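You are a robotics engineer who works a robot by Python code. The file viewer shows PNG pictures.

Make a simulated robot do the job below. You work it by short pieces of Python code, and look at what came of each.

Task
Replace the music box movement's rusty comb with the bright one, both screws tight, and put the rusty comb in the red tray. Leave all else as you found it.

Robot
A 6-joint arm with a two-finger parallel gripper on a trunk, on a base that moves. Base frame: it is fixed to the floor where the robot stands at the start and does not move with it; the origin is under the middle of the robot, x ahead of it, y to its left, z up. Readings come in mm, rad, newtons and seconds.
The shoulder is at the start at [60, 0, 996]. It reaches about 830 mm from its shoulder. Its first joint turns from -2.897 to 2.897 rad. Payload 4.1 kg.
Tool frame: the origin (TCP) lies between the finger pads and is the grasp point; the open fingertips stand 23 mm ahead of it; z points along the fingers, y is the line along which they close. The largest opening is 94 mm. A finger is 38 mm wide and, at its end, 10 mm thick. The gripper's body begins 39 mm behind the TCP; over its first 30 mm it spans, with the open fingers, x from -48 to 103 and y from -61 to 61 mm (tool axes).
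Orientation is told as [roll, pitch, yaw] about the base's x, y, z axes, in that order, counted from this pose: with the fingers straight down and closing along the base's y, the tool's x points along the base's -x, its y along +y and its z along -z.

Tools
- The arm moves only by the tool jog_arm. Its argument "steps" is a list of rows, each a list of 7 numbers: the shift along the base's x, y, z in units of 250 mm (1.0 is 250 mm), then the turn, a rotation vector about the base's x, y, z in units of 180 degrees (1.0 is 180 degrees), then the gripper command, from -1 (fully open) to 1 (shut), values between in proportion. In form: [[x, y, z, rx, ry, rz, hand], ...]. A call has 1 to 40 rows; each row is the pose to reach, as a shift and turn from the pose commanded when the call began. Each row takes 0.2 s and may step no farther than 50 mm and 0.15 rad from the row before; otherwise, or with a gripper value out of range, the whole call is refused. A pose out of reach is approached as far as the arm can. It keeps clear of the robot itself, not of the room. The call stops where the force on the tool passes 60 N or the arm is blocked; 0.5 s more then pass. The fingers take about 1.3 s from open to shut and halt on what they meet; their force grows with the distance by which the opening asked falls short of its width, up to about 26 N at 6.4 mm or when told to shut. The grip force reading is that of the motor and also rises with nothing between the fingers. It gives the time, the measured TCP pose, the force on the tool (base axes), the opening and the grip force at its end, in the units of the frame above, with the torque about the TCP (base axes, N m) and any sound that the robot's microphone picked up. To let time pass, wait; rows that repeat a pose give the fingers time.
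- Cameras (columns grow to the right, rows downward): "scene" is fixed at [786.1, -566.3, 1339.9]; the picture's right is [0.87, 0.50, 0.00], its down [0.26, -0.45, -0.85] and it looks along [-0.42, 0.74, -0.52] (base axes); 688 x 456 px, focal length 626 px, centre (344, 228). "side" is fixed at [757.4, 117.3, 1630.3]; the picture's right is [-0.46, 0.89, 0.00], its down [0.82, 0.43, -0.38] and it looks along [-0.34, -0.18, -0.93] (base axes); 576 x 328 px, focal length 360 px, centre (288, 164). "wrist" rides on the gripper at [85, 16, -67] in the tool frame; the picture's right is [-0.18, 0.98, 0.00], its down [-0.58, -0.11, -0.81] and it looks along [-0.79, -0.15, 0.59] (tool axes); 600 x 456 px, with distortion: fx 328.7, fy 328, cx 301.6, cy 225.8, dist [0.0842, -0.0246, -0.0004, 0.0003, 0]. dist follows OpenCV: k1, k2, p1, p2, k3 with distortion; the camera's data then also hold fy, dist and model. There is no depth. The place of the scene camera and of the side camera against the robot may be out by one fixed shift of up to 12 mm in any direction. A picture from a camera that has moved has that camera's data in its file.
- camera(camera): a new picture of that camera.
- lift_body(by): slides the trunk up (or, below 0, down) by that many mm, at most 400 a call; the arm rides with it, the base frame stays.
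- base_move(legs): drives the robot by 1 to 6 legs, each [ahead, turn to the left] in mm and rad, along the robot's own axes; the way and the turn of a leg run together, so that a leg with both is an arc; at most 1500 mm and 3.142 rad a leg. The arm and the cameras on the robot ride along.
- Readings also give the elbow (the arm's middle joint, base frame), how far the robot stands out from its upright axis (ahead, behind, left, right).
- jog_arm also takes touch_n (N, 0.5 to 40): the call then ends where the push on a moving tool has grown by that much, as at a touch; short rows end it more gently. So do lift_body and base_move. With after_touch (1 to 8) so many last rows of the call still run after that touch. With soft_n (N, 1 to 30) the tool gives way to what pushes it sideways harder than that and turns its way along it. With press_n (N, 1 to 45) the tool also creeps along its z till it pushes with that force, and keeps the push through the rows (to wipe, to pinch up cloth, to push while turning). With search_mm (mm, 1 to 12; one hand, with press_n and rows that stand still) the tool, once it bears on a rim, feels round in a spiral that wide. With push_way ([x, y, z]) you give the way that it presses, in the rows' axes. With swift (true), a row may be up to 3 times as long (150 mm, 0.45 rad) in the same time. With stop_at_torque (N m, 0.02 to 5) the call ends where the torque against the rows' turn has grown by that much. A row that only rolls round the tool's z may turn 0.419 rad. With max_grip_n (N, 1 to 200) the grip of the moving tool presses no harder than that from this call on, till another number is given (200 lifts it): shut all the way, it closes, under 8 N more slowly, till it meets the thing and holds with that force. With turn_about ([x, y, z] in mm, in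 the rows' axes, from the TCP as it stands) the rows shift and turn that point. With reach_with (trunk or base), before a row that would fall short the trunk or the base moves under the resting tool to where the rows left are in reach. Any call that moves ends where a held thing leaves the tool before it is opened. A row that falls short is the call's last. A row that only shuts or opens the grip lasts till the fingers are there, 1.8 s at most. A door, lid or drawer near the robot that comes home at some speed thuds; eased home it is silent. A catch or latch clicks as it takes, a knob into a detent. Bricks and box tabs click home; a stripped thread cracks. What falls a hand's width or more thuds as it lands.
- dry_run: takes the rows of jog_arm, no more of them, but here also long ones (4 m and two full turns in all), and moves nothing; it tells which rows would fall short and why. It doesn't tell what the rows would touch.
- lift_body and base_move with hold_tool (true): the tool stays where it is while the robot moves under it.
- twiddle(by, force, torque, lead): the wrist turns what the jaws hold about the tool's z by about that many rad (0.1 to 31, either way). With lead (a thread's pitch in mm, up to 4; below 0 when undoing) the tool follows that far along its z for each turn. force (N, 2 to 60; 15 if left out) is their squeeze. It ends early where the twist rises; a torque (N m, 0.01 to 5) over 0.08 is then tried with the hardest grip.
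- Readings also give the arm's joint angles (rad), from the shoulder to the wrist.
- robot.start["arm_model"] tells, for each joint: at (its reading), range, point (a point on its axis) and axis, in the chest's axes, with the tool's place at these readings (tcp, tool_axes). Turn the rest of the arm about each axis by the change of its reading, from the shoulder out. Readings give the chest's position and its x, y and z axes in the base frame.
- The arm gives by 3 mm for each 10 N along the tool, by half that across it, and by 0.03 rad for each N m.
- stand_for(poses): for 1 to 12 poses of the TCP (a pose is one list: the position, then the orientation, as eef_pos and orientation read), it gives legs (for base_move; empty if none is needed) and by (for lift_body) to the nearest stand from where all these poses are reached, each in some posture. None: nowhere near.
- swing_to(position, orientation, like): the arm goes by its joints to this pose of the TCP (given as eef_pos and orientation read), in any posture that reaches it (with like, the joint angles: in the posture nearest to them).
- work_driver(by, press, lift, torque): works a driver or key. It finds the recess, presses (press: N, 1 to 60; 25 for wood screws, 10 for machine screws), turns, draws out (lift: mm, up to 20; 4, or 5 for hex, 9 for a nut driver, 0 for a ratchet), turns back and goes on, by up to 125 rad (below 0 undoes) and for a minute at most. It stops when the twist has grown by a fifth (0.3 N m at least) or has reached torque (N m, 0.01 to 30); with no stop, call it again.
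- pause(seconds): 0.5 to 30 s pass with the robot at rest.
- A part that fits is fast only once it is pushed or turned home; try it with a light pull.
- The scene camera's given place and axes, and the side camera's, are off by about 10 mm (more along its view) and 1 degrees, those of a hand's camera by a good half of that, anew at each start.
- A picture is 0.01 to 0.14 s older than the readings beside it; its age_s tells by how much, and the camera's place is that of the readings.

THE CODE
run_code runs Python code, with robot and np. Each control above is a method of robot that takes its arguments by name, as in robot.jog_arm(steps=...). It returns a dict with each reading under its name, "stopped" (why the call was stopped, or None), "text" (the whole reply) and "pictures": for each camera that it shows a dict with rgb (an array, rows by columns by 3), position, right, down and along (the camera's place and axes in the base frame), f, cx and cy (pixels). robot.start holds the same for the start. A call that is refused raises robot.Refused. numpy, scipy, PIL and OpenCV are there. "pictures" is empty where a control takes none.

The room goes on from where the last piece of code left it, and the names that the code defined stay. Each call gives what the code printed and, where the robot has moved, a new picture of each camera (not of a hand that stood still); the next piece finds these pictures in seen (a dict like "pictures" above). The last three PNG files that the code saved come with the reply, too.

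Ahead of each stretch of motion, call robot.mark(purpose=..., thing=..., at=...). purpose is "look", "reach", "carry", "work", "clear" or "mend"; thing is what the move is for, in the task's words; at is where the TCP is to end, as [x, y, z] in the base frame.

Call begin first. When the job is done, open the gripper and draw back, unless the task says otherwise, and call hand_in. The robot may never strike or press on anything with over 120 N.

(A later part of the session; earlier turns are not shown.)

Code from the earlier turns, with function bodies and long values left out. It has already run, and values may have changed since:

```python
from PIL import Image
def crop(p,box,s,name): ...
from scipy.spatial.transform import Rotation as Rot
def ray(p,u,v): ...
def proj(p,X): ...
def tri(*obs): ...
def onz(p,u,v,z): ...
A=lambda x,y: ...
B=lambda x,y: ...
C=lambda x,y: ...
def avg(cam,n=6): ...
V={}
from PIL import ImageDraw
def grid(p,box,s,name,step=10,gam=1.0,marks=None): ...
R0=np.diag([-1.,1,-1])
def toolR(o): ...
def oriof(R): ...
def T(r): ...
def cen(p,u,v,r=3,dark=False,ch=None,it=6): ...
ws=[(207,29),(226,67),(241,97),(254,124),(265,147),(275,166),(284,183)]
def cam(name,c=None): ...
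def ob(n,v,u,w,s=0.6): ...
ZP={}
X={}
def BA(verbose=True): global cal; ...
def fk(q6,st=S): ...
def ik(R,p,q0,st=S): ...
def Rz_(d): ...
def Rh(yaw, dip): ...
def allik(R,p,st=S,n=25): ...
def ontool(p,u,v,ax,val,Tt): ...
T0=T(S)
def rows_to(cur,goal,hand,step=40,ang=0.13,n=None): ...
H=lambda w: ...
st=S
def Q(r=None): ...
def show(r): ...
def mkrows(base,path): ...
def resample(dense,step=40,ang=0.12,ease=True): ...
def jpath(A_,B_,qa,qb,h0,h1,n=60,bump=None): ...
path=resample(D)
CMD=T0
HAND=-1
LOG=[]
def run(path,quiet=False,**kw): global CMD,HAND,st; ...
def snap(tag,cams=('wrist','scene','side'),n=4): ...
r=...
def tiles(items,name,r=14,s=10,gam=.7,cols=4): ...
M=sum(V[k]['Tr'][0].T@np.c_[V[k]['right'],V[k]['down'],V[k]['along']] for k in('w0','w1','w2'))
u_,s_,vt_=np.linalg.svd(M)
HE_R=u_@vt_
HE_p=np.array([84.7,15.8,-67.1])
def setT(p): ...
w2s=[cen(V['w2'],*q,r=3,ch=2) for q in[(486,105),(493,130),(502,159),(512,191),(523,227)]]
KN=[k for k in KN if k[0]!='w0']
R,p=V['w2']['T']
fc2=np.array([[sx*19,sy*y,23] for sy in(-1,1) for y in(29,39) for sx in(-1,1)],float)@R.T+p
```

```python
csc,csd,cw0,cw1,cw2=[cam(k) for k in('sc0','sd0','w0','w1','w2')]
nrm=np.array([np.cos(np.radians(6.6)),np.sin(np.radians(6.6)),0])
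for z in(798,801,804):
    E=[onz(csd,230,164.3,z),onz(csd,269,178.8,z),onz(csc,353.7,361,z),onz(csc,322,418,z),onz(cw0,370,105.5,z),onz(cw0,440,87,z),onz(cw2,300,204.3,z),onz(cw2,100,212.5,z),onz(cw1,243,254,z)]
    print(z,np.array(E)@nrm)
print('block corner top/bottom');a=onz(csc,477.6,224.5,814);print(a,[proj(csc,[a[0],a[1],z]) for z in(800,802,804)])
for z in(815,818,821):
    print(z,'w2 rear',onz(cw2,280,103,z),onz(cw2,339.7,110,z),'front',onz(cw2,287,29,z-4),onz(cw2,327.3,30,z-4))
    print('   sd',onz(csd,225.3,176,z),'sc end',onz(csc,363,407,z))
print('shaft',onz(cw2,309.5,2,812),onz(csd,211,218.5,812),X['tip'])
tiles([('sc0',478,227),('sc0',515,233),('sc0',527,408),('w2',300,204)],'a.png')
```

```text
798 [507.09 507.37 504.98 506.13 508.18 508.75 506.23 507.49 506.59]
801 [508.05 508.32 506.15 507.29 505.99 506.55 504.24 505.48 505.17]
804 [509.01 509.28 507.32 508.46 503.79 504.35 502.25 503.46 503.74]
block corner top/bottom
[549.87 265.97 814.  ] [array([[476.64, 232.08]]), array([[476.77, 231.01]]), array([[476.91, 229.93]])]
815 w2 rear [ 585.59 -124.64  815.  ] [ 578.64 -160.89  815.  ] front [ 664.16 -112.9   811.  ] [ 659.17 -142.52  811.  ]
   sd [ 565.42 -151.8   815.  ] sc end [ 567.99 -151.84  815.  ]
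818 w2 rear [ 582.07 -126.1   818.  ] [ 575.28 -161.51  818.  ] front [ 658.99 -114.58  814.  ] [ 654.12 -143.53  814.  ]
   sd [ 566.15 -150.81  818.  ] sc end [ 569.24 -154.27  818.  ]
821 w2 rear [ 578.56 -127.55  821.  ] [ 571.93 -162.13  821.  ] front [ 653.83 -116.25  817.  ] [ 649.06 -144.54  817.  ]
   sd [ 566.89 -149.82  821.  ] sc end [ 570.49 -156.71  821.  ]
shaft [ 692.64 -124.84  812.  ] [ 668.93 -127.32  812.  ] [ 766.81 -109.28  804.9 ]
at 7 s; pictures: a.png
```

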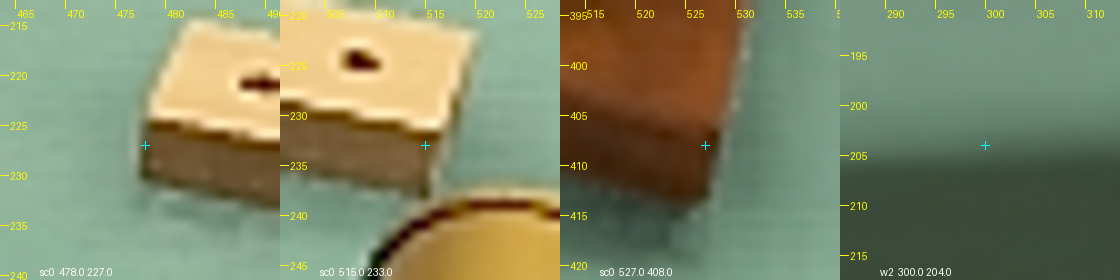

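```python
ZT=801.5
def line(wps,step=40,ang=.12,ease=True):
    return resample([(CMD[0],CMD[1],HAND)]+[(R,np.array(p,float),h) for R,p,h in wps],step,ang,ease)
def hold(h,n=1): return [(CMD[0],CMD[1],h)]*n
RD=Rh(10.6,5.5);dD=np.array([np.cos(np.radians(10.6)),np.sin(np.radians(10.6)),0])
PD=np.array([566.5,-146.7,827])+1*dD
v=dict(V['w2']);v['T']=(np.eye(3),np.zeros(3));print(proj(cam(v),[[0,0,160],[0,0,170],[-4,0,170]]))
robot.mark(purpose='reach',thing='screwdriver',at=list(PD))
r=run(line([(RD,PD-32*dD+[0,0,3],H(56)),(RD,PD-10*dD,H(56))],step=20))
r=run(line([(RD,PD,H(56))],step=5),touch_n=4)
snap('3')
grid(V['sc3'],(240,300,480,456),5,'a.png',10,.7)
```

```text
[[303.24   0.9 ]
 [303.16  -6.16]
 [304.23   1.13]]
{'stopped': None, 'time_s': 8.5, 'eef_pos': [559.7, -147.4, 826.7], 'orientation': [0.018, 1.475, -2.94], 'ft_force': [0.2, -0.6, -0.6], 'moment': [0.0, -0.04, 0.01], 'grip_width': 58.0, 'finger_force': 0.0, 'joint angles': [0.497, 0.909, 0.0, 2.007, 2.431, 1.293, 0.147]}
  >> joints allow a turn about the tool's z of: [2.793, -3.142]
{'stopped': None, 'time_s': 9.8, 'eef_pos': [569.6, -147.6, 826.8], 'orientation': [0.02, 1.474, -2.938], 'ft_force': [0.4, -1.4, 1.4], 'moment': [-0.01, 0.0, -0.03], 'grip_width': 58.0, 'finger_force': 0.2, 'joint angles': [0.483, 0.916, 0.0, 1.979, 2.443, 1.274, 0.159]}
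  >> joints allow a turn about the tool's z of: [2.793, -3.142]
pose from picture [ 569.59 -145.57  826.09] vs [569.6, -147.6, 826.8] [-1.09 -0.6   1.2 ]
at 10 s; pictures: scene, wrist, side, a.png
```

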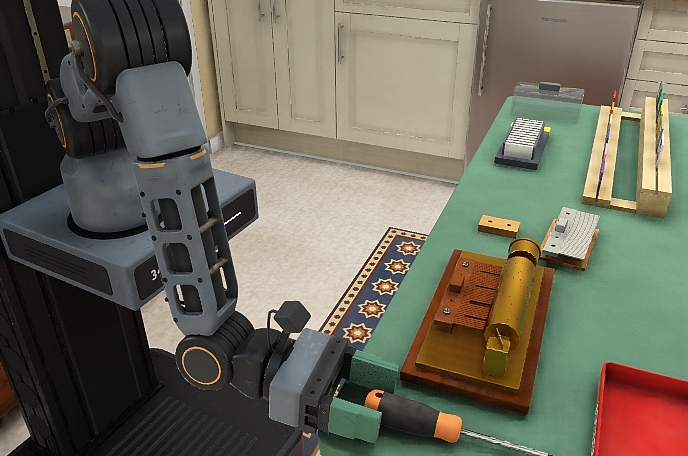

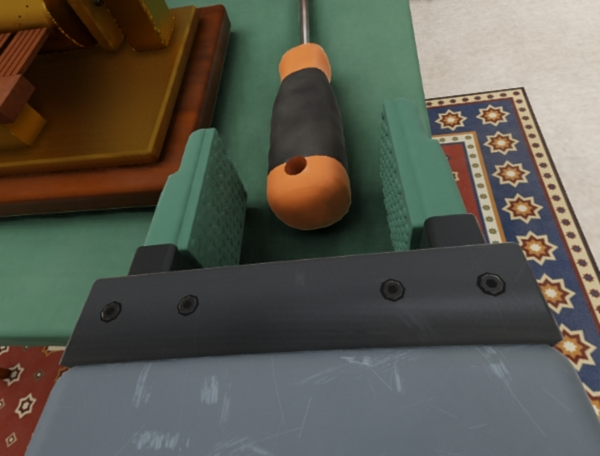

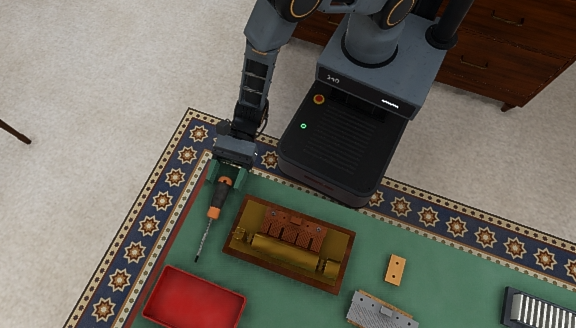

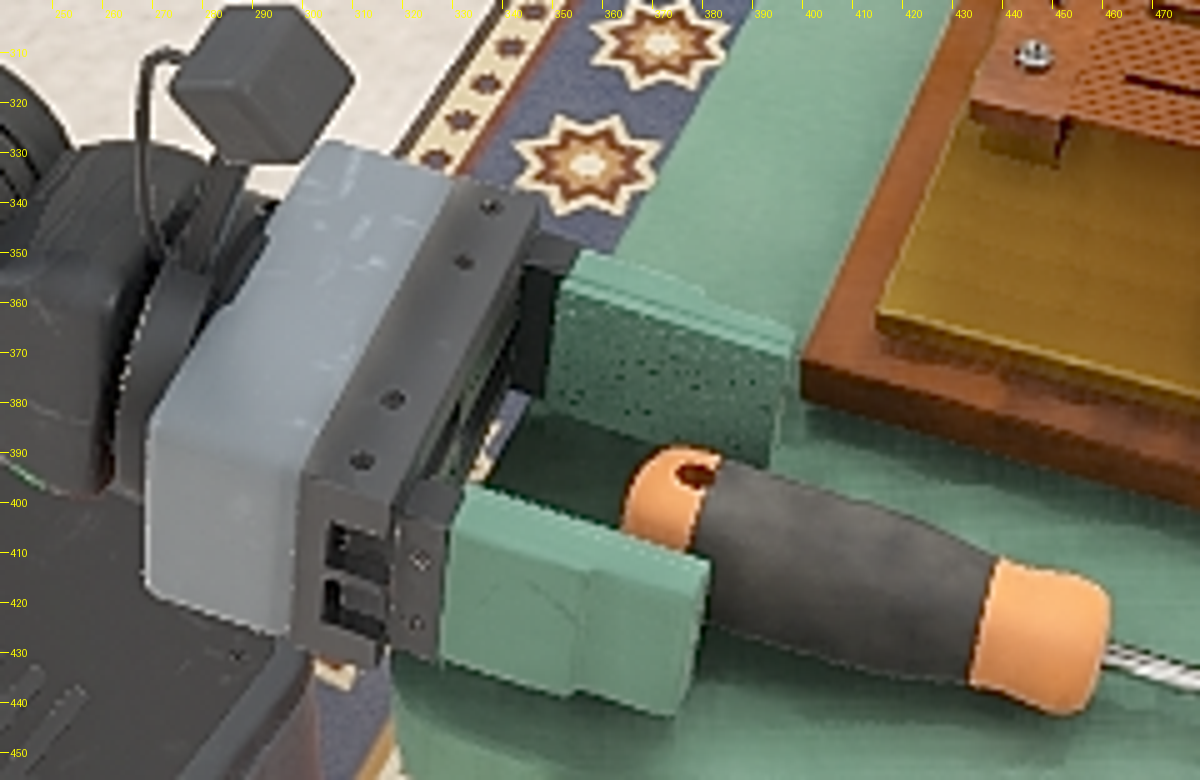

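```python
CMD=(CMD[0],CMD[1]+[1.9,0.5,-0.4]);PD=CMD[1].copy()
r=run(hold(1))
robot.mark(purpose='work',thing='screwdriver (draw it toward the edge for a full grip)',at=list(PD-33*dD))
r=run(line([(RD,PD-33*dD+[0,0,.5],1)],step=12))
snap('4',('wrist',))
r=run(hold(H(46)))
snap('5')
grid(V['w4'],(180,0,440,260),3,'a.png',20,.7);grid(V['w5'],(180,0,440,260),3,'b.png',20,.7)
```

```text
{'stopped': None, 'time_s': 10.7, 'eef_pos': [569.6, -147.1, 826.6], 'orientation': [0.025, 1.477, -2.933], 'ft_force': [0.2, 0.4, -0.3], 'moment': [-0.03, 0.0, -0.06], 'grip_width': 27.3, 'finger_force': 25.7, 'joint angles': [0.482, 0.916, 0.0, 1.979, 2.445, 1.278, 0.157]}
  >> mean force: [0.18, -0.09, -0.19] | joints allow a turn about the tool's z of: [2.793, -3.142]
{'stopped': None, 'time_s': 11.8, 'eef_pos': [535.6, -152.9, 826.8], 'orientation': [0.03, 1.479, -2.927], 'ft_force': [0.0, 0.0, -1.4], 'moment': [0.02, 0.02, 0.0], 'grip_width': 26.8, 'finger_force': 26.4, 'joint angles': [0.539, 0.89, 0.0, 2.073, 2.398, 1.337, 0.12]}
  >> joints allow a turn about the tool's z of: [2.793, -2.967]
pose from picture [ 538.05 -151.33  827.38] vs [535.6, -152.9, 826.8] [ 0.35 -0.15 -1.71]
{'stopped': None, 'time_s': 12.6, 'eef_pos': [535.9, -153.3, 826.5], 'orientation': [0.032, 1.477, -2.925], 'ft_force': [-0.3, -0.6, 0.0], 'moment': [0.02, -0.02, -0.01], 'grip_width': 45.8, 'finger_force': 0.0, 'joint angles': [0.539, 0.892, 0.0, 2.072, 2.398, 1.339, 0.12]}
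  >> mean force: [0.11, 0.16, 0.2] | joints allow a turn about the tool's z of: [2.793, -2.967]
pose from picture [ 538.32 -151.67  827.01] vs [535.9, -153.3, 826.5] [ 0.83 -2.66 -2.25]
at 13 s; pictures: scene, wrist, side, a.png, b.png
```

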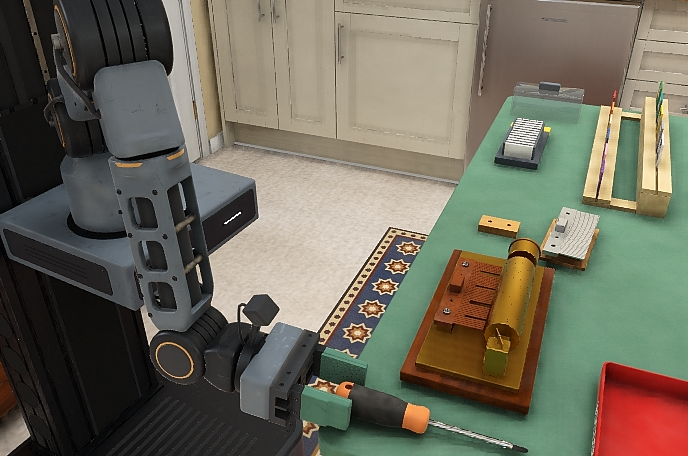

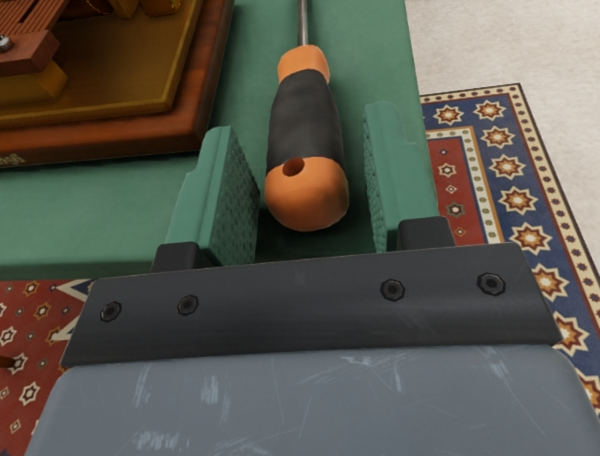

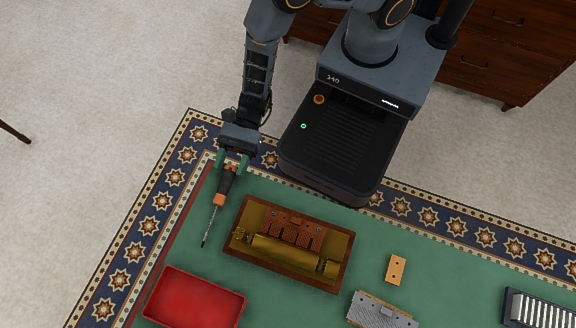

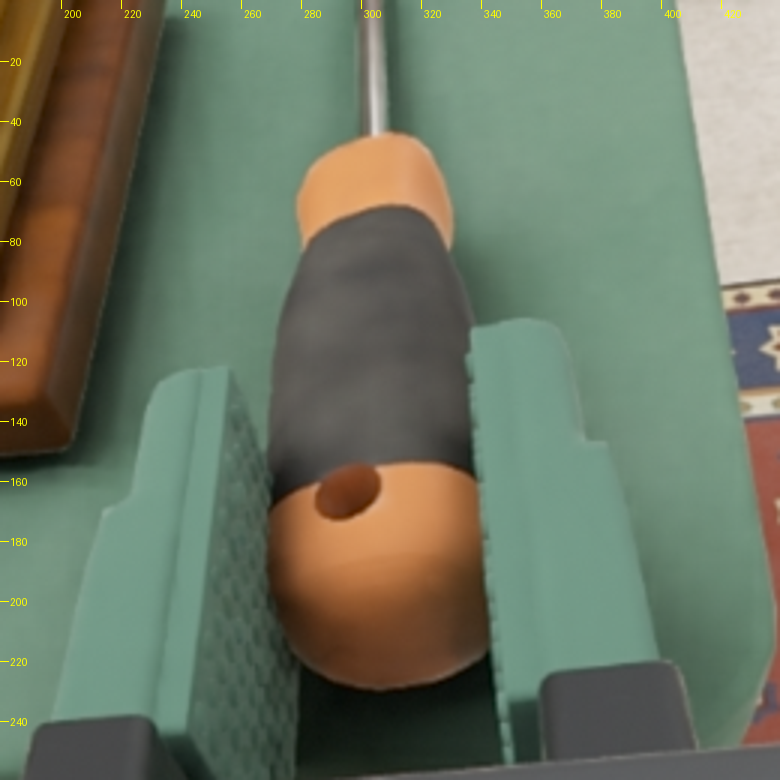

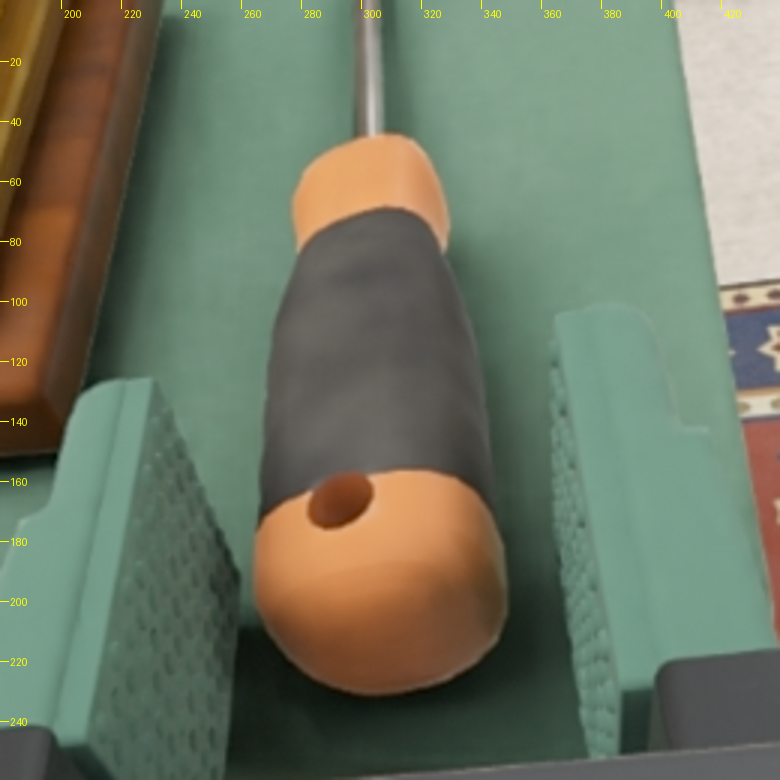

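```python
grid(V['sc5'],(320,365,540,456),6,'a.png',10,.8)
def onplane(p,u,v,o2,n2):
    o,d=ray(p,u,v);return o+d*((o2-o)@n2)/(d@n2)
c5=cam('w5');o,d1=ray(c5,302.3,1);_,d2=ray(c5,302.7,42);n=np.cross(d1,d2)
print(tri((csc,527.5,450.3),(csd,202.7,247)))
tiles([('sd5',202.7,247),('sc5',527.5,450.3),('sc5',429,421.5),('sd5',217.5,205.5)],'b.png')
nv=np.array([-dD[1],dD[0],0])
for uv in[(527.5,450.3),(429,421.5),(378,405.5),(350.5,398)]:
    print(onplane(csc,*uv,o,n),onplane(csc,*uv,PD,nv))
```

```text
(array([ 733.22, -111.41,  802.92]), array([1.26, 1.26]))
[ 734.8  -114.45  806.42] [ 734.86 -115.05  807.11]
[ 635.51 -131.93  810.4 ] [ 636.05 -133.54  812.31]
[ 580.81 -141.89  814.62] [ 581.67 -143.72  816.81]
[ 550.2  -147.12  814.85] [ 551.45 -149.37  817.6 ]
at 13 s; pictures: a.png, b.png
```

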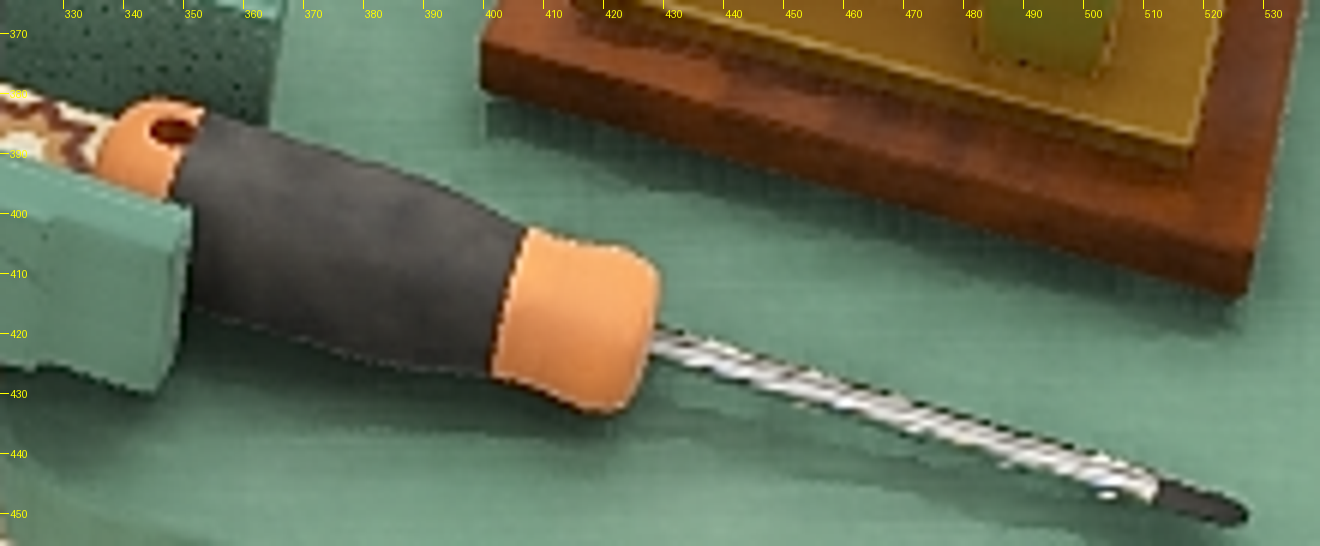

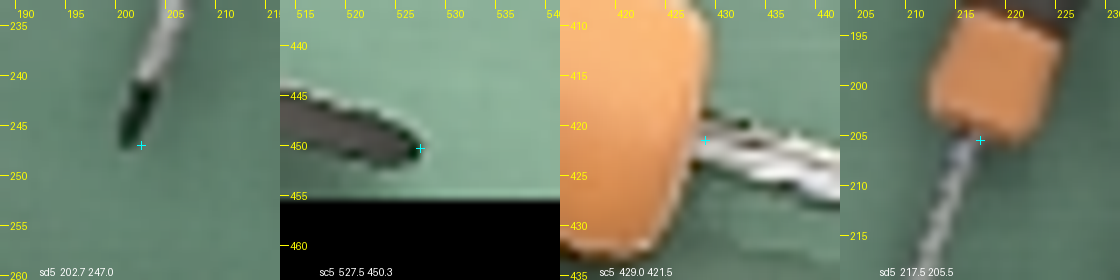

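```python
RD=Rh(10.4,4.6)
PG=np.array([PD[0]-.2,PD[1]+.7,825.5])
robot.mark(purpose='reach',thing='screwdriver',at=[PG[0],PG[1],822.5])
r=run(line([(RD,PG,H(46))],step=12))
r=run(line([(RD,PG+[0,0,-4.5],H(46))],step=.75,ease=False),touch_n=2.5)
snap('6')
print(CMD[1])
grid(V['sc6'],(240,300,540,456),4,'a.png',10,.7)
```

```text
{'stopped': None, 'time_s': 13.7, 'eef_pos': [569.2, -147.7, 825.5], 'orientation': [-0.004, 1.488, -2.96], 'ft_force': [0.5, 0.2, 0.5], 'moment': [0.0, 0.0, 0.0], 'grip_width': 45.8, 'finger_force': 0.0, 'joint angles': [0.482, 0.929, 0.0, 1.974, 2.447, 1.295, 0.154]}
  >> joints allow a turn about the tool's z of: [2.793, -3.142]
{'stopped': "stopped in row 4: the force on the tool changed by as much as was asked; the commanded pose now lies on the row's line, as far along as the tool got", 'time_s': 15.1, 'eef_pos': [569.1, -145.6, 824.0], 'orientation': [-0.001, 1.487, -2.958], 'ft_force': [-1.1, 1.4, 1.2], 'moment': [-0.01, 0.07, -0.04], 'grip_width': 45.8, 'finger_force': 0.1, 'joint angles': [0.482, 0.932, 0.0, 1.974, 2.45, 1.295, 0.152]}
  >> joints allow a turn about the tool's z of: [2.793, -3.142] | stopped in row 4: the force on the tool changed by as much as was asked; the commanded pose now lies on the row's line, as far along as the tool got
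pose from picture [ 570.56 -144.29  824.25] vs [569.1, -145.6, 824.0] [ 1.36 -0.49 -2.23]
[ 569.1 -145.6  824. ]
at 15 s; pictures: scene, wrist, side, a.png
```

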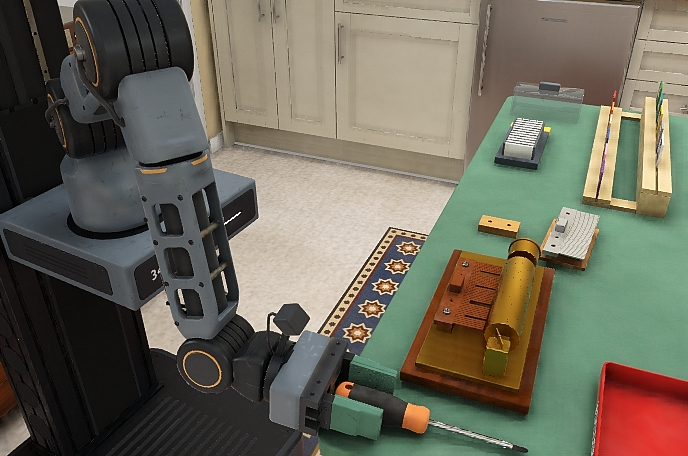

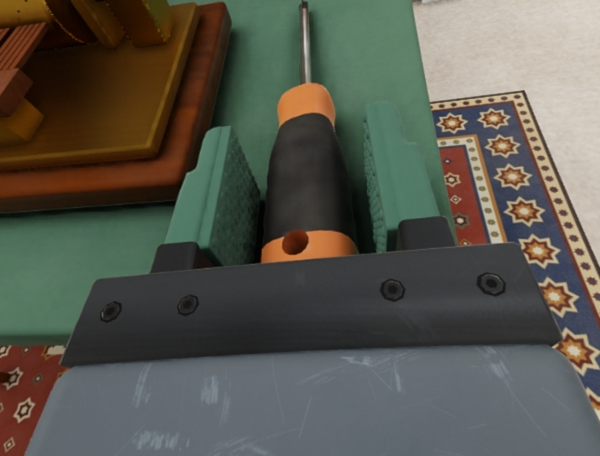

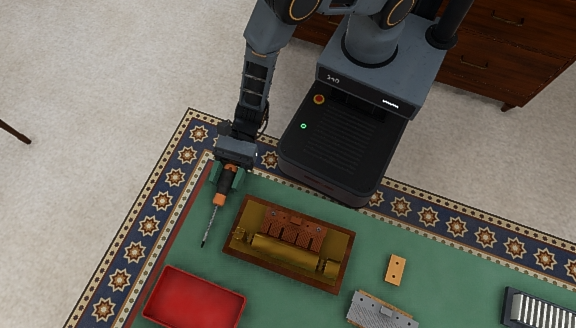

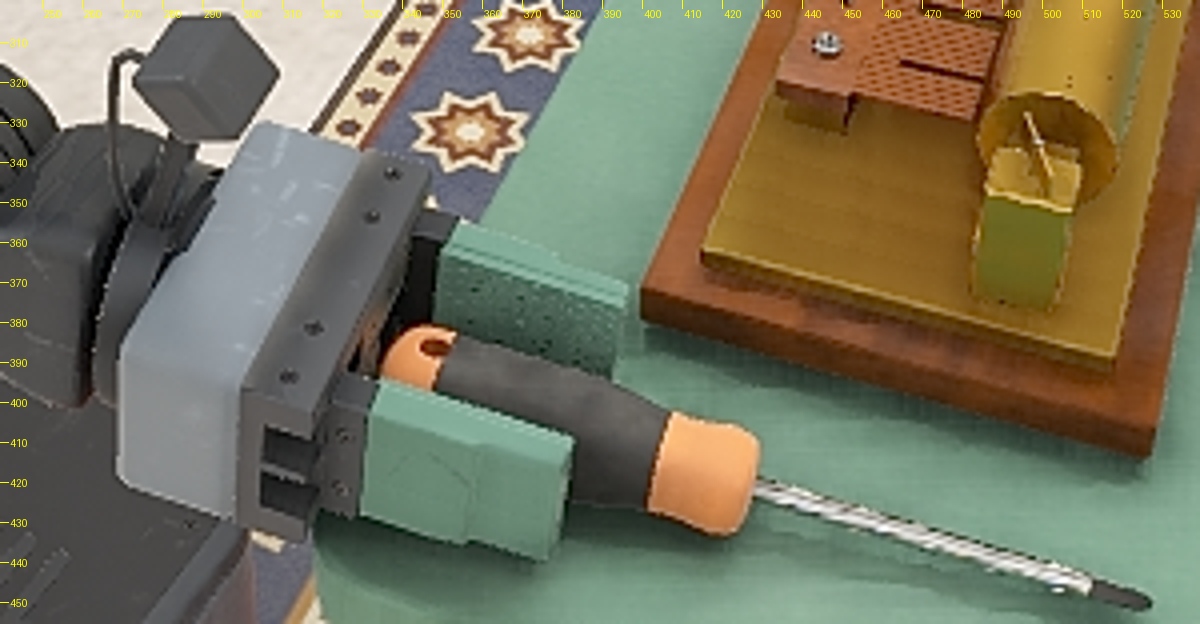

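```python
CMD=(RD,np.array([PG[0],PG[1],824.0]))
PG=np.array([PG[0],PG[1],824.3])
r=run([(RD,PG,H(46))]+[(RD,PG,1)],max_grip_n=200)
snap('7')
c7=cam('w7');R7,p7=V['w7']['T']
tiles([('w7',304,13),('w7',306,75),('sc7',527.5,450.3),('sc7',429,421.5)],'a.png')
RV=Rz_(8)@R0
tipT=np.array([-4,0,169.])
G=(RV,X['screwR']+[0,0,30]-RV@tipT)
lift=(RD,PG+[0,0,45])
D=[(CMD[0],CMD[1],1)]+jpath(lift,(RV,G[1]+[0,0,20]),Q(),np.array([0,.5,1.2,0,1.37,0]),1,1,bump=[0,0,10])+[(G[0],G[1],1)]
path=resample(D,30,.11)
for R,p,h in path: print(p,p+R@tipT)
print(robot.dry_run(steps=mkrows(CMD,path))['text'])
```

```text
{'stopped': None, 'time_s': 16.3, 'eef_pos': [569.4, -145.9, 824.2], 'orientation': [0.001, 1.491, -2.959], 'ft_force': [0.8, 0.9, 1.1], 'moment': [0.01, 0.0, 0.03], 'grip_width': 33.0, 'finger_force': 26.3, 'joint angles': [0.482, 0.934, 0.0, 1.972, 2.45, 1.3, 0.152]}
  >> joints allow a turn about the tool's z of: [2.793, -3.142]
pose from picture [ 569.66 -145.78  824.7 ] vs [569.4, -145.9, 824.2] [ 0.18 -1.32  1.97]
[ 569.18 -145.32  838.94] [ 734.56 -114.96  821.4 ]
[ 569.18 -145.32  868.23] [ 734.56 -114.96  850.69]
[ 577.44 -130.32  880.33] [740.04 -86.34 866.04]
[ 584.54 -114.69  891.31] [742.96 -56.86 879.57]
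[590.18 -99.14 901.75] [743.17 -27.93 891.67]
[594.44 -83.81 911.58] [740.85   0.18 902.23]
[597.41 -68.85 920.76] [736.2   27.17 911.16]
[599.2  -54.4  929.26] [729.46  52.8  918.41]
[599.92 -40.58 937.04] [720.87  76.8  923.96]
[599.7  -27.52 944.11] [710.69  98.94 927.79]
[598.65 -15.34 950.45] [699.19 119.   929.93]
[596.94  -4.13 956.11] [686.69 136.81 930.45]
[594.71   6.05 961.13] [673.49 152.22 929.44]
[592.1   15.11 965.56] [659.89 165.09 927.02]
[589.25  23.   969.47] [646.19 175.33 923.32]
[586.31  29.68 972.94] [632.69 182.86 918.52]
[583.41  35.12 976.07] [619.69 187.63 912.81]
[580.69  39.32 978.96] [607.45 189.65 906.42]
[578.25  42.28 981.75] [596.23 188.92 899.59]
[576.22  44.02 984.56] [586.29 185.5  892.58]
[574.68  44.58 987.54] [577.82 179.46 885.7 ]
[573.72  44.   990.85] [571.01 170.92 879.23]
[573.39  42.35 994.64] [565.99 160.03 873.49]
[573.74  39.72 999.07] [562.89 146.93 868.83]
[ 574.77   36.18 1004.33] [561.76 131.84 865.55]
[ 576.49   31.85 1010.57] [562.61 114.95 864.02]
[ 578.85   26.84 1017.97] [565.41  96.52 864.54]
[ 581.8    21.26 1026.69] [570.06  76.79 867.46]
[ 585.26   15.22 1036.94] [576.46  56.02 873.13]
[ 589.08    8.88 1048.82] [584.35  34.5  881.8 ]
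[ 593.11    2.36 1062.47] [593.48  12.52 893.72]
[ 595.63   -1.69 1060.56] [599.59  -1.13 891.56]
[ 595.63   -1.69 1051.77] [599.59  -1.13 882.77]
every row is in reach
at 16 s; pictures: scene, wrist, side, a.png
```

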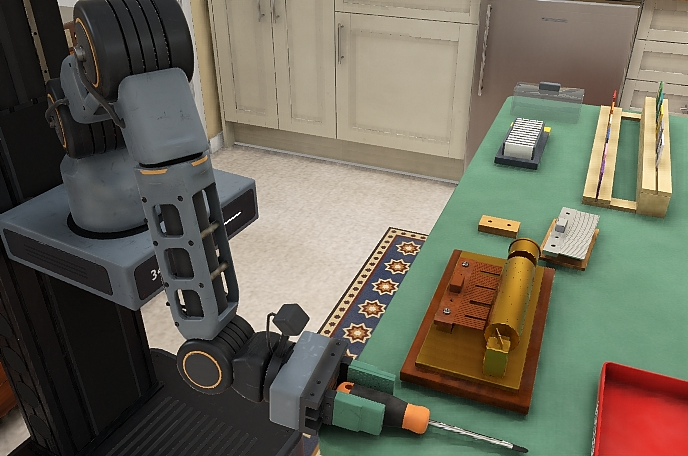

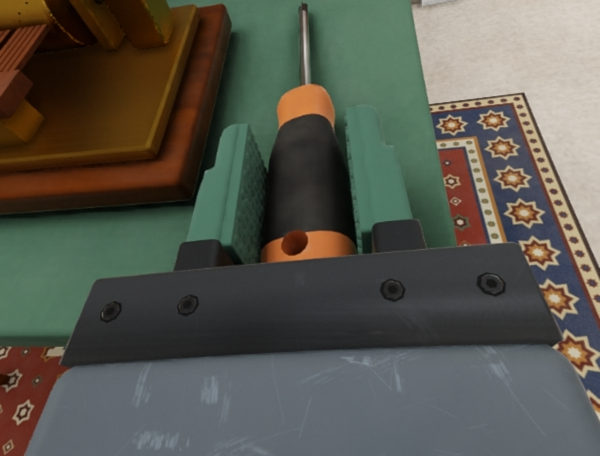

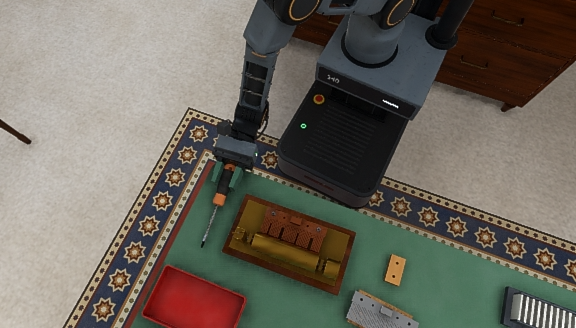

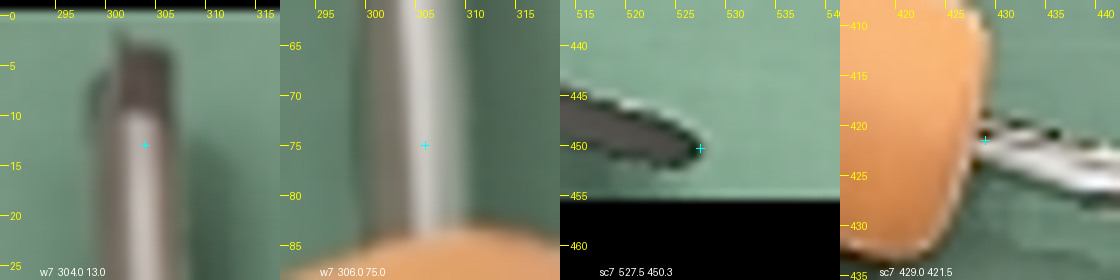

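```python
QV=np.array([0,.5,1.2,0,1.37,0])
D=[(CMD[0],CMD[1],1)]+jpath(lift,(RV,G[1]+[0,0,15]),Q(),QV,1,1,bump=[0,-55,55])+[(G[0],G[1]-[0,0,12],1)]
path=resample(D,30,.11)
tp=np.array([p+R@tipT for R,p,h in path]);print(tp[::2])
dr=robot.dry_run(steps=mkrows(CMD,path))['text'];print(dr)
if 'every row' in dr and tp[3:-3,2].min()>880:
    robot.mark(purpose='carry',thing='screwdriver to the right comb screw',at=list(path[-1][1]))
    r=run(path);snap('8')
    grid(V['sc8'],(400,200,500,340),8,'a.png',10,.8);grid(V['w8'],(250,0,360,100),8,'b.png',10,.7)
```

```text
[[ 734.56 -114.96  821.5 ]
 [ 740.    -91.08  870.39]
 [ 742.76  -42.95  904.4 ]
 [ 735.36    2.3   931.66]
 [ 719.55   42.89  951.32]
 [ 697.44   77.27  962.98]
 [ 671.39  104.2   966.72]
 [ 643.86  122.84  963.16]
 [ 617.31  132.77  953.46]
 [ 594.02  133.96  939.21]
 [ 575.97  126.82  922.46]
 [ 564.7   112.15  905.64]
 [ 561.21   91.09  891.47]
 [ 565.75   65.06  882.89]
 [ 577.73   35.74  882.84]
 [ 595.66    4.84  894.11]
 [ 599.59   -1.13  870.77]]
every row is in reach
{'stopped': None, 'time_s': 23.5, 'eef_pos': [596.1, -3.8, 1039.1], 'orientation': [0.003, 0.002, 0.141], 'ft_force': [0.1, 0.1, -0.6], 'moment': [-0.05, 0.01, 0.01], 'grip_width': 33.0, 'finger_force': 26.5, 'joint angles': [0.007, 0.604, 0.0, 1.14, 0.002, 1.407, -0.147]}
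  >> joints allow a turn about the tool's z of: [3.142, -2.793]
pose from picture [ 595.57   -2.76 1038.46] vs [596.1, -3.8, 1039.1] [-1.67 -0.83  0.09]
at 23 s; pictures: scene, wrist, side, a.png, b.png
```

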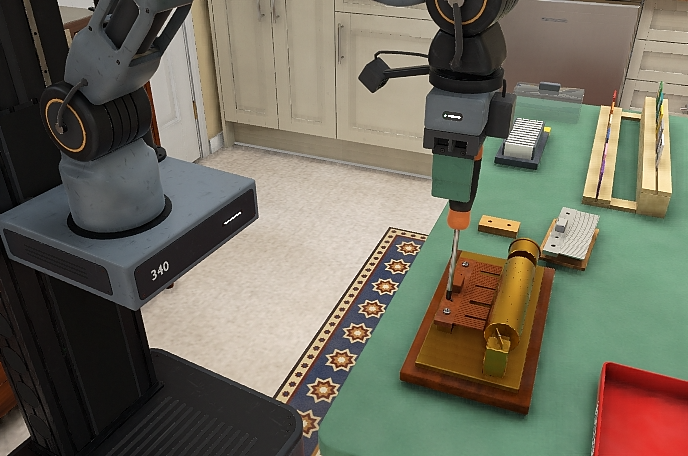

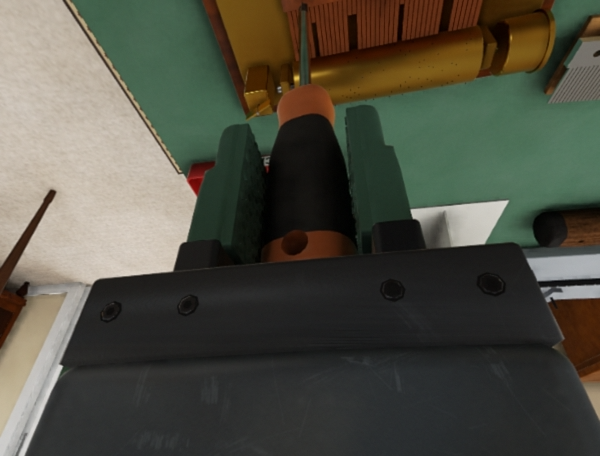

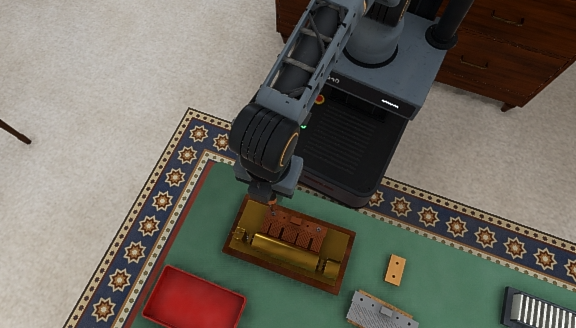

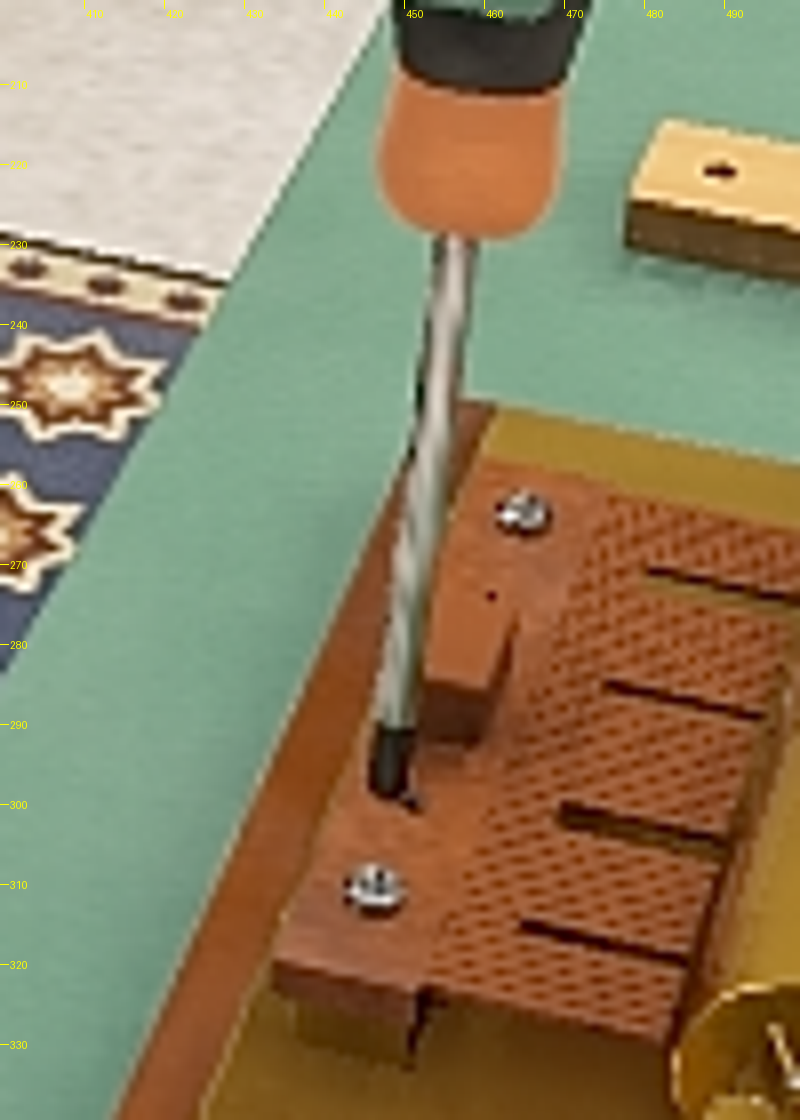

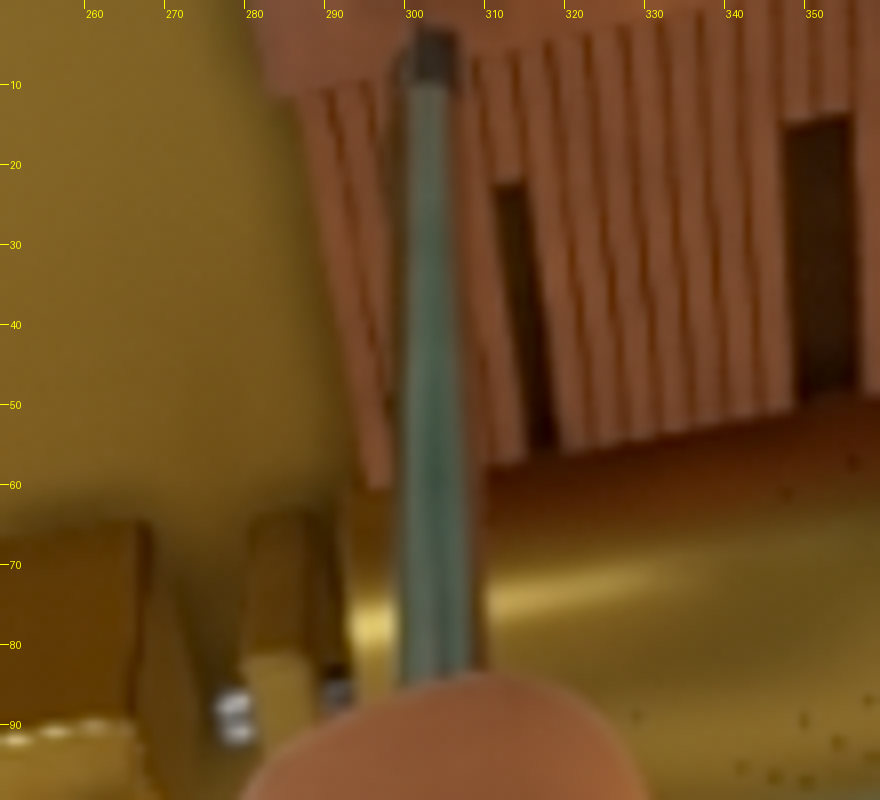

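```python
c8=cam('w8');R8,p8=V['w8']['T']
t8=tri((c8,302.3,3),(csc,447.8,299.2));print(t8,R8.T@(t8[0]-p8),CMD[0].T@(t8[0]-CMD[1]))
t7=tri((c7,302.3,3),(csc,527.5,450.3));print(t7,R7.T@(t7[0]-p7))
o,d1=ray(c8,302.3,12);_,d2=ray(c8,304.5,80);n=np.cross(d1,d2)
a=onplane(csc,456.3,230,o,n);b=onplane(csc,448.6,290,o,n);print(a,b,R8.T@(a-p8),R8.T@(b-p8))
print(X['screwR'],proj(csc,X['screwR']+[0,0,17]),CMD[1])
# static checks: slot roots
tiles([('w8',313,22.5),('w8',351.5,14.3),('sc0',464.3,315.2),('sc0',469.5,301),('w1',310,82.5),('w1',292.5,53),('w2',39,25.5),('w2',79,19.5)],'a.png')
print(tri((csc,464.3,315.2),(cw1,310,82.5),(cw2,79,19.5)),tri((csc,469.5,301),(cw1,292.5,53),(cw2,39,25.5)))
print(onz(c8,313,22.5,849),onz(c8,351.5,14.3,849))
```

```text
(array([600.21,  -3.06, 869.71]), array([0.48, 0.48])) [ -4.79  -1.15 168.74] [ -4.35  -2.   170.06]
(array([ 734.85, -114.06,  806.67]), array([0.46, 0.46])) [ -4.79  -1.03 169.1 ]
[601.98  -2.52 965.51] [600.59  -3.35 883.69] [-6.48 -0.75 72.94] [ -5.1   -1.47 154.76]
[599.59  -1.13 852.77] [[447.5  298.24]] [ 595.63   -1.69 1039.77]
(array([620.75,   3.76, 849.7 ]), array([0.5 , 0.55, 0.31])) (array([617.04,  31.48, 849.89]), array([0.08, 0.49, 0.45]))
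[620.22   3.91 849.  ] [616.24  31.63 849.  ]
at 23 s; pictures: a.png
```

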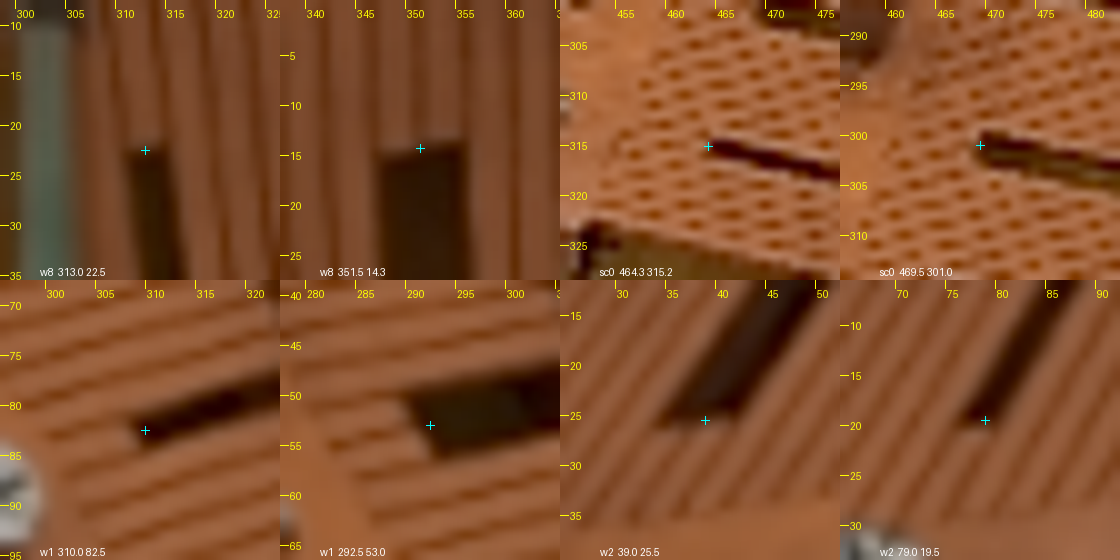

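```python
tipT=np.array([-4.8,-1.1,168.9])
CMD=(CMD[0],t8[0]-CMD[0]@tipT)
g=X['screwR']+[0,0,6]-RV@tipT
robot.mark(purpose='work',thing='right comb screw: undo with the screwdriver',at=list(g))
r=run(line([(RV,g,1)],step=8))
snap('9',('scene',));print(proj(csc,X['screwR']+[0,0,6]))
def act(name,**kw):
    global st,CMD
    r=getattr(robot,name)(**kw);st=r;LOG.append(r['text']);CMD=T(r);show(r);return r
r=act('work_driver',by=-12.6,press=10,lift=4)
snap('10')
tiles([('sc9',446.2,309.6),('sc10',446.2,309.6),('w10',302.3,14)],'a.png',r=18,s=10)
```

```text
{'stopped': None, 'time_s': 24.3, 'eef_pos': [594.5, -0.0, 1028.3], 'orientation': [0.003, 0.002, 0.141], 'ft_force': [-0.3, -0.5, -0.9], 'moment': [-0.01, -0.01, 0.0], 'grip_width': 33.0, 'finger_force': 25.9, 'joint angles': [0.003, 0.604, 0.0, 1.171, 0.002, 1.377, -0.143]}
  >> joints allow a turn about the tool's z of: [3.142, -2.793]
[[446.74 305.61]]
{'stopped': None, 'time_s': 84.8, 'eef_pos': [599.4, -1.0, 1027.3], 'orientation': [0.007, 0.029, 2.204], 'ft_force': [0.5, -0.7, -1.6], 'moment': [0.01, 0.01, -0.03], 'grip_width': 33.0, 'finger_force': 25.9, 'joint angles': [-0.005, 0.613, 0.0, 1.161, -0.028, 1.363, -2.19]}
  >> turned: -9.879
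pose from picture [ 599.73   -0.59 1027.27] vs [599.4, -1.0, 1027.3] [ 0.77  1.31 -2.75]
at 85 s; pictures: scene, wrist, side, a.png
```

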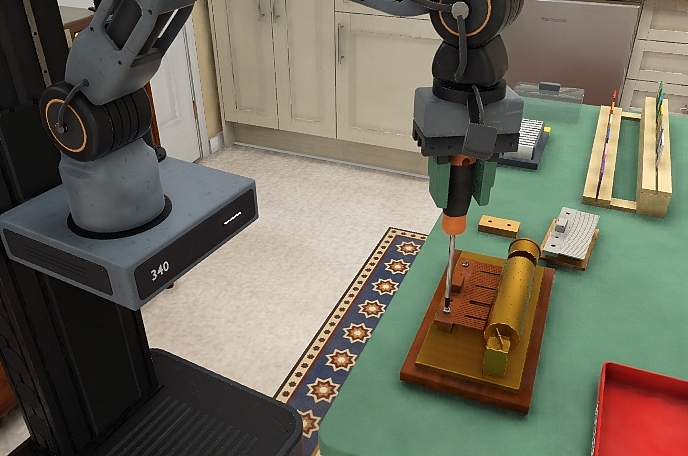

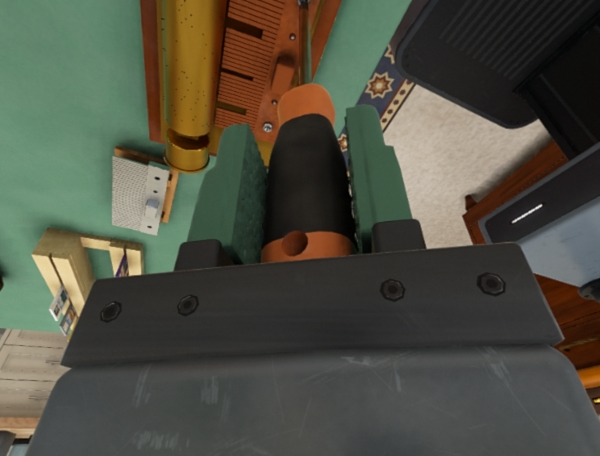

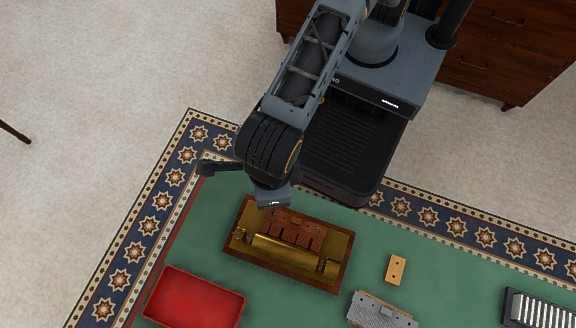

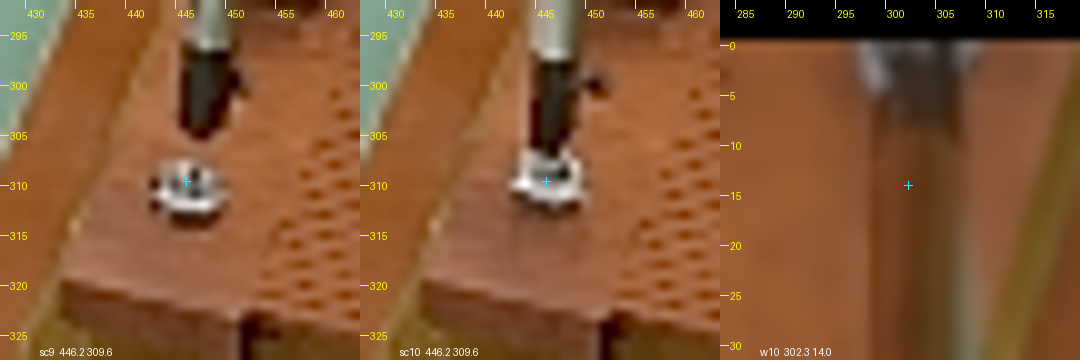

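```python
c10=cam('w10')
pp=proj(c10,[X['screwL'],X['pinR'],X['bh R'],X['bpin R'],X['bh L']]);print(pp)
tiles([('w10',*q) for q in pp]+[('sc0',464.8,263),('sd0',318.3,228.8),('w10',274,102)],'a.png')
```

```text
[[267.84 127.59]
 [292.42  36.93]
 [156.68 179.36]
 [154.63 192.79]
 [149.2  228.29]]
at 85 s; pictures: a.png
```

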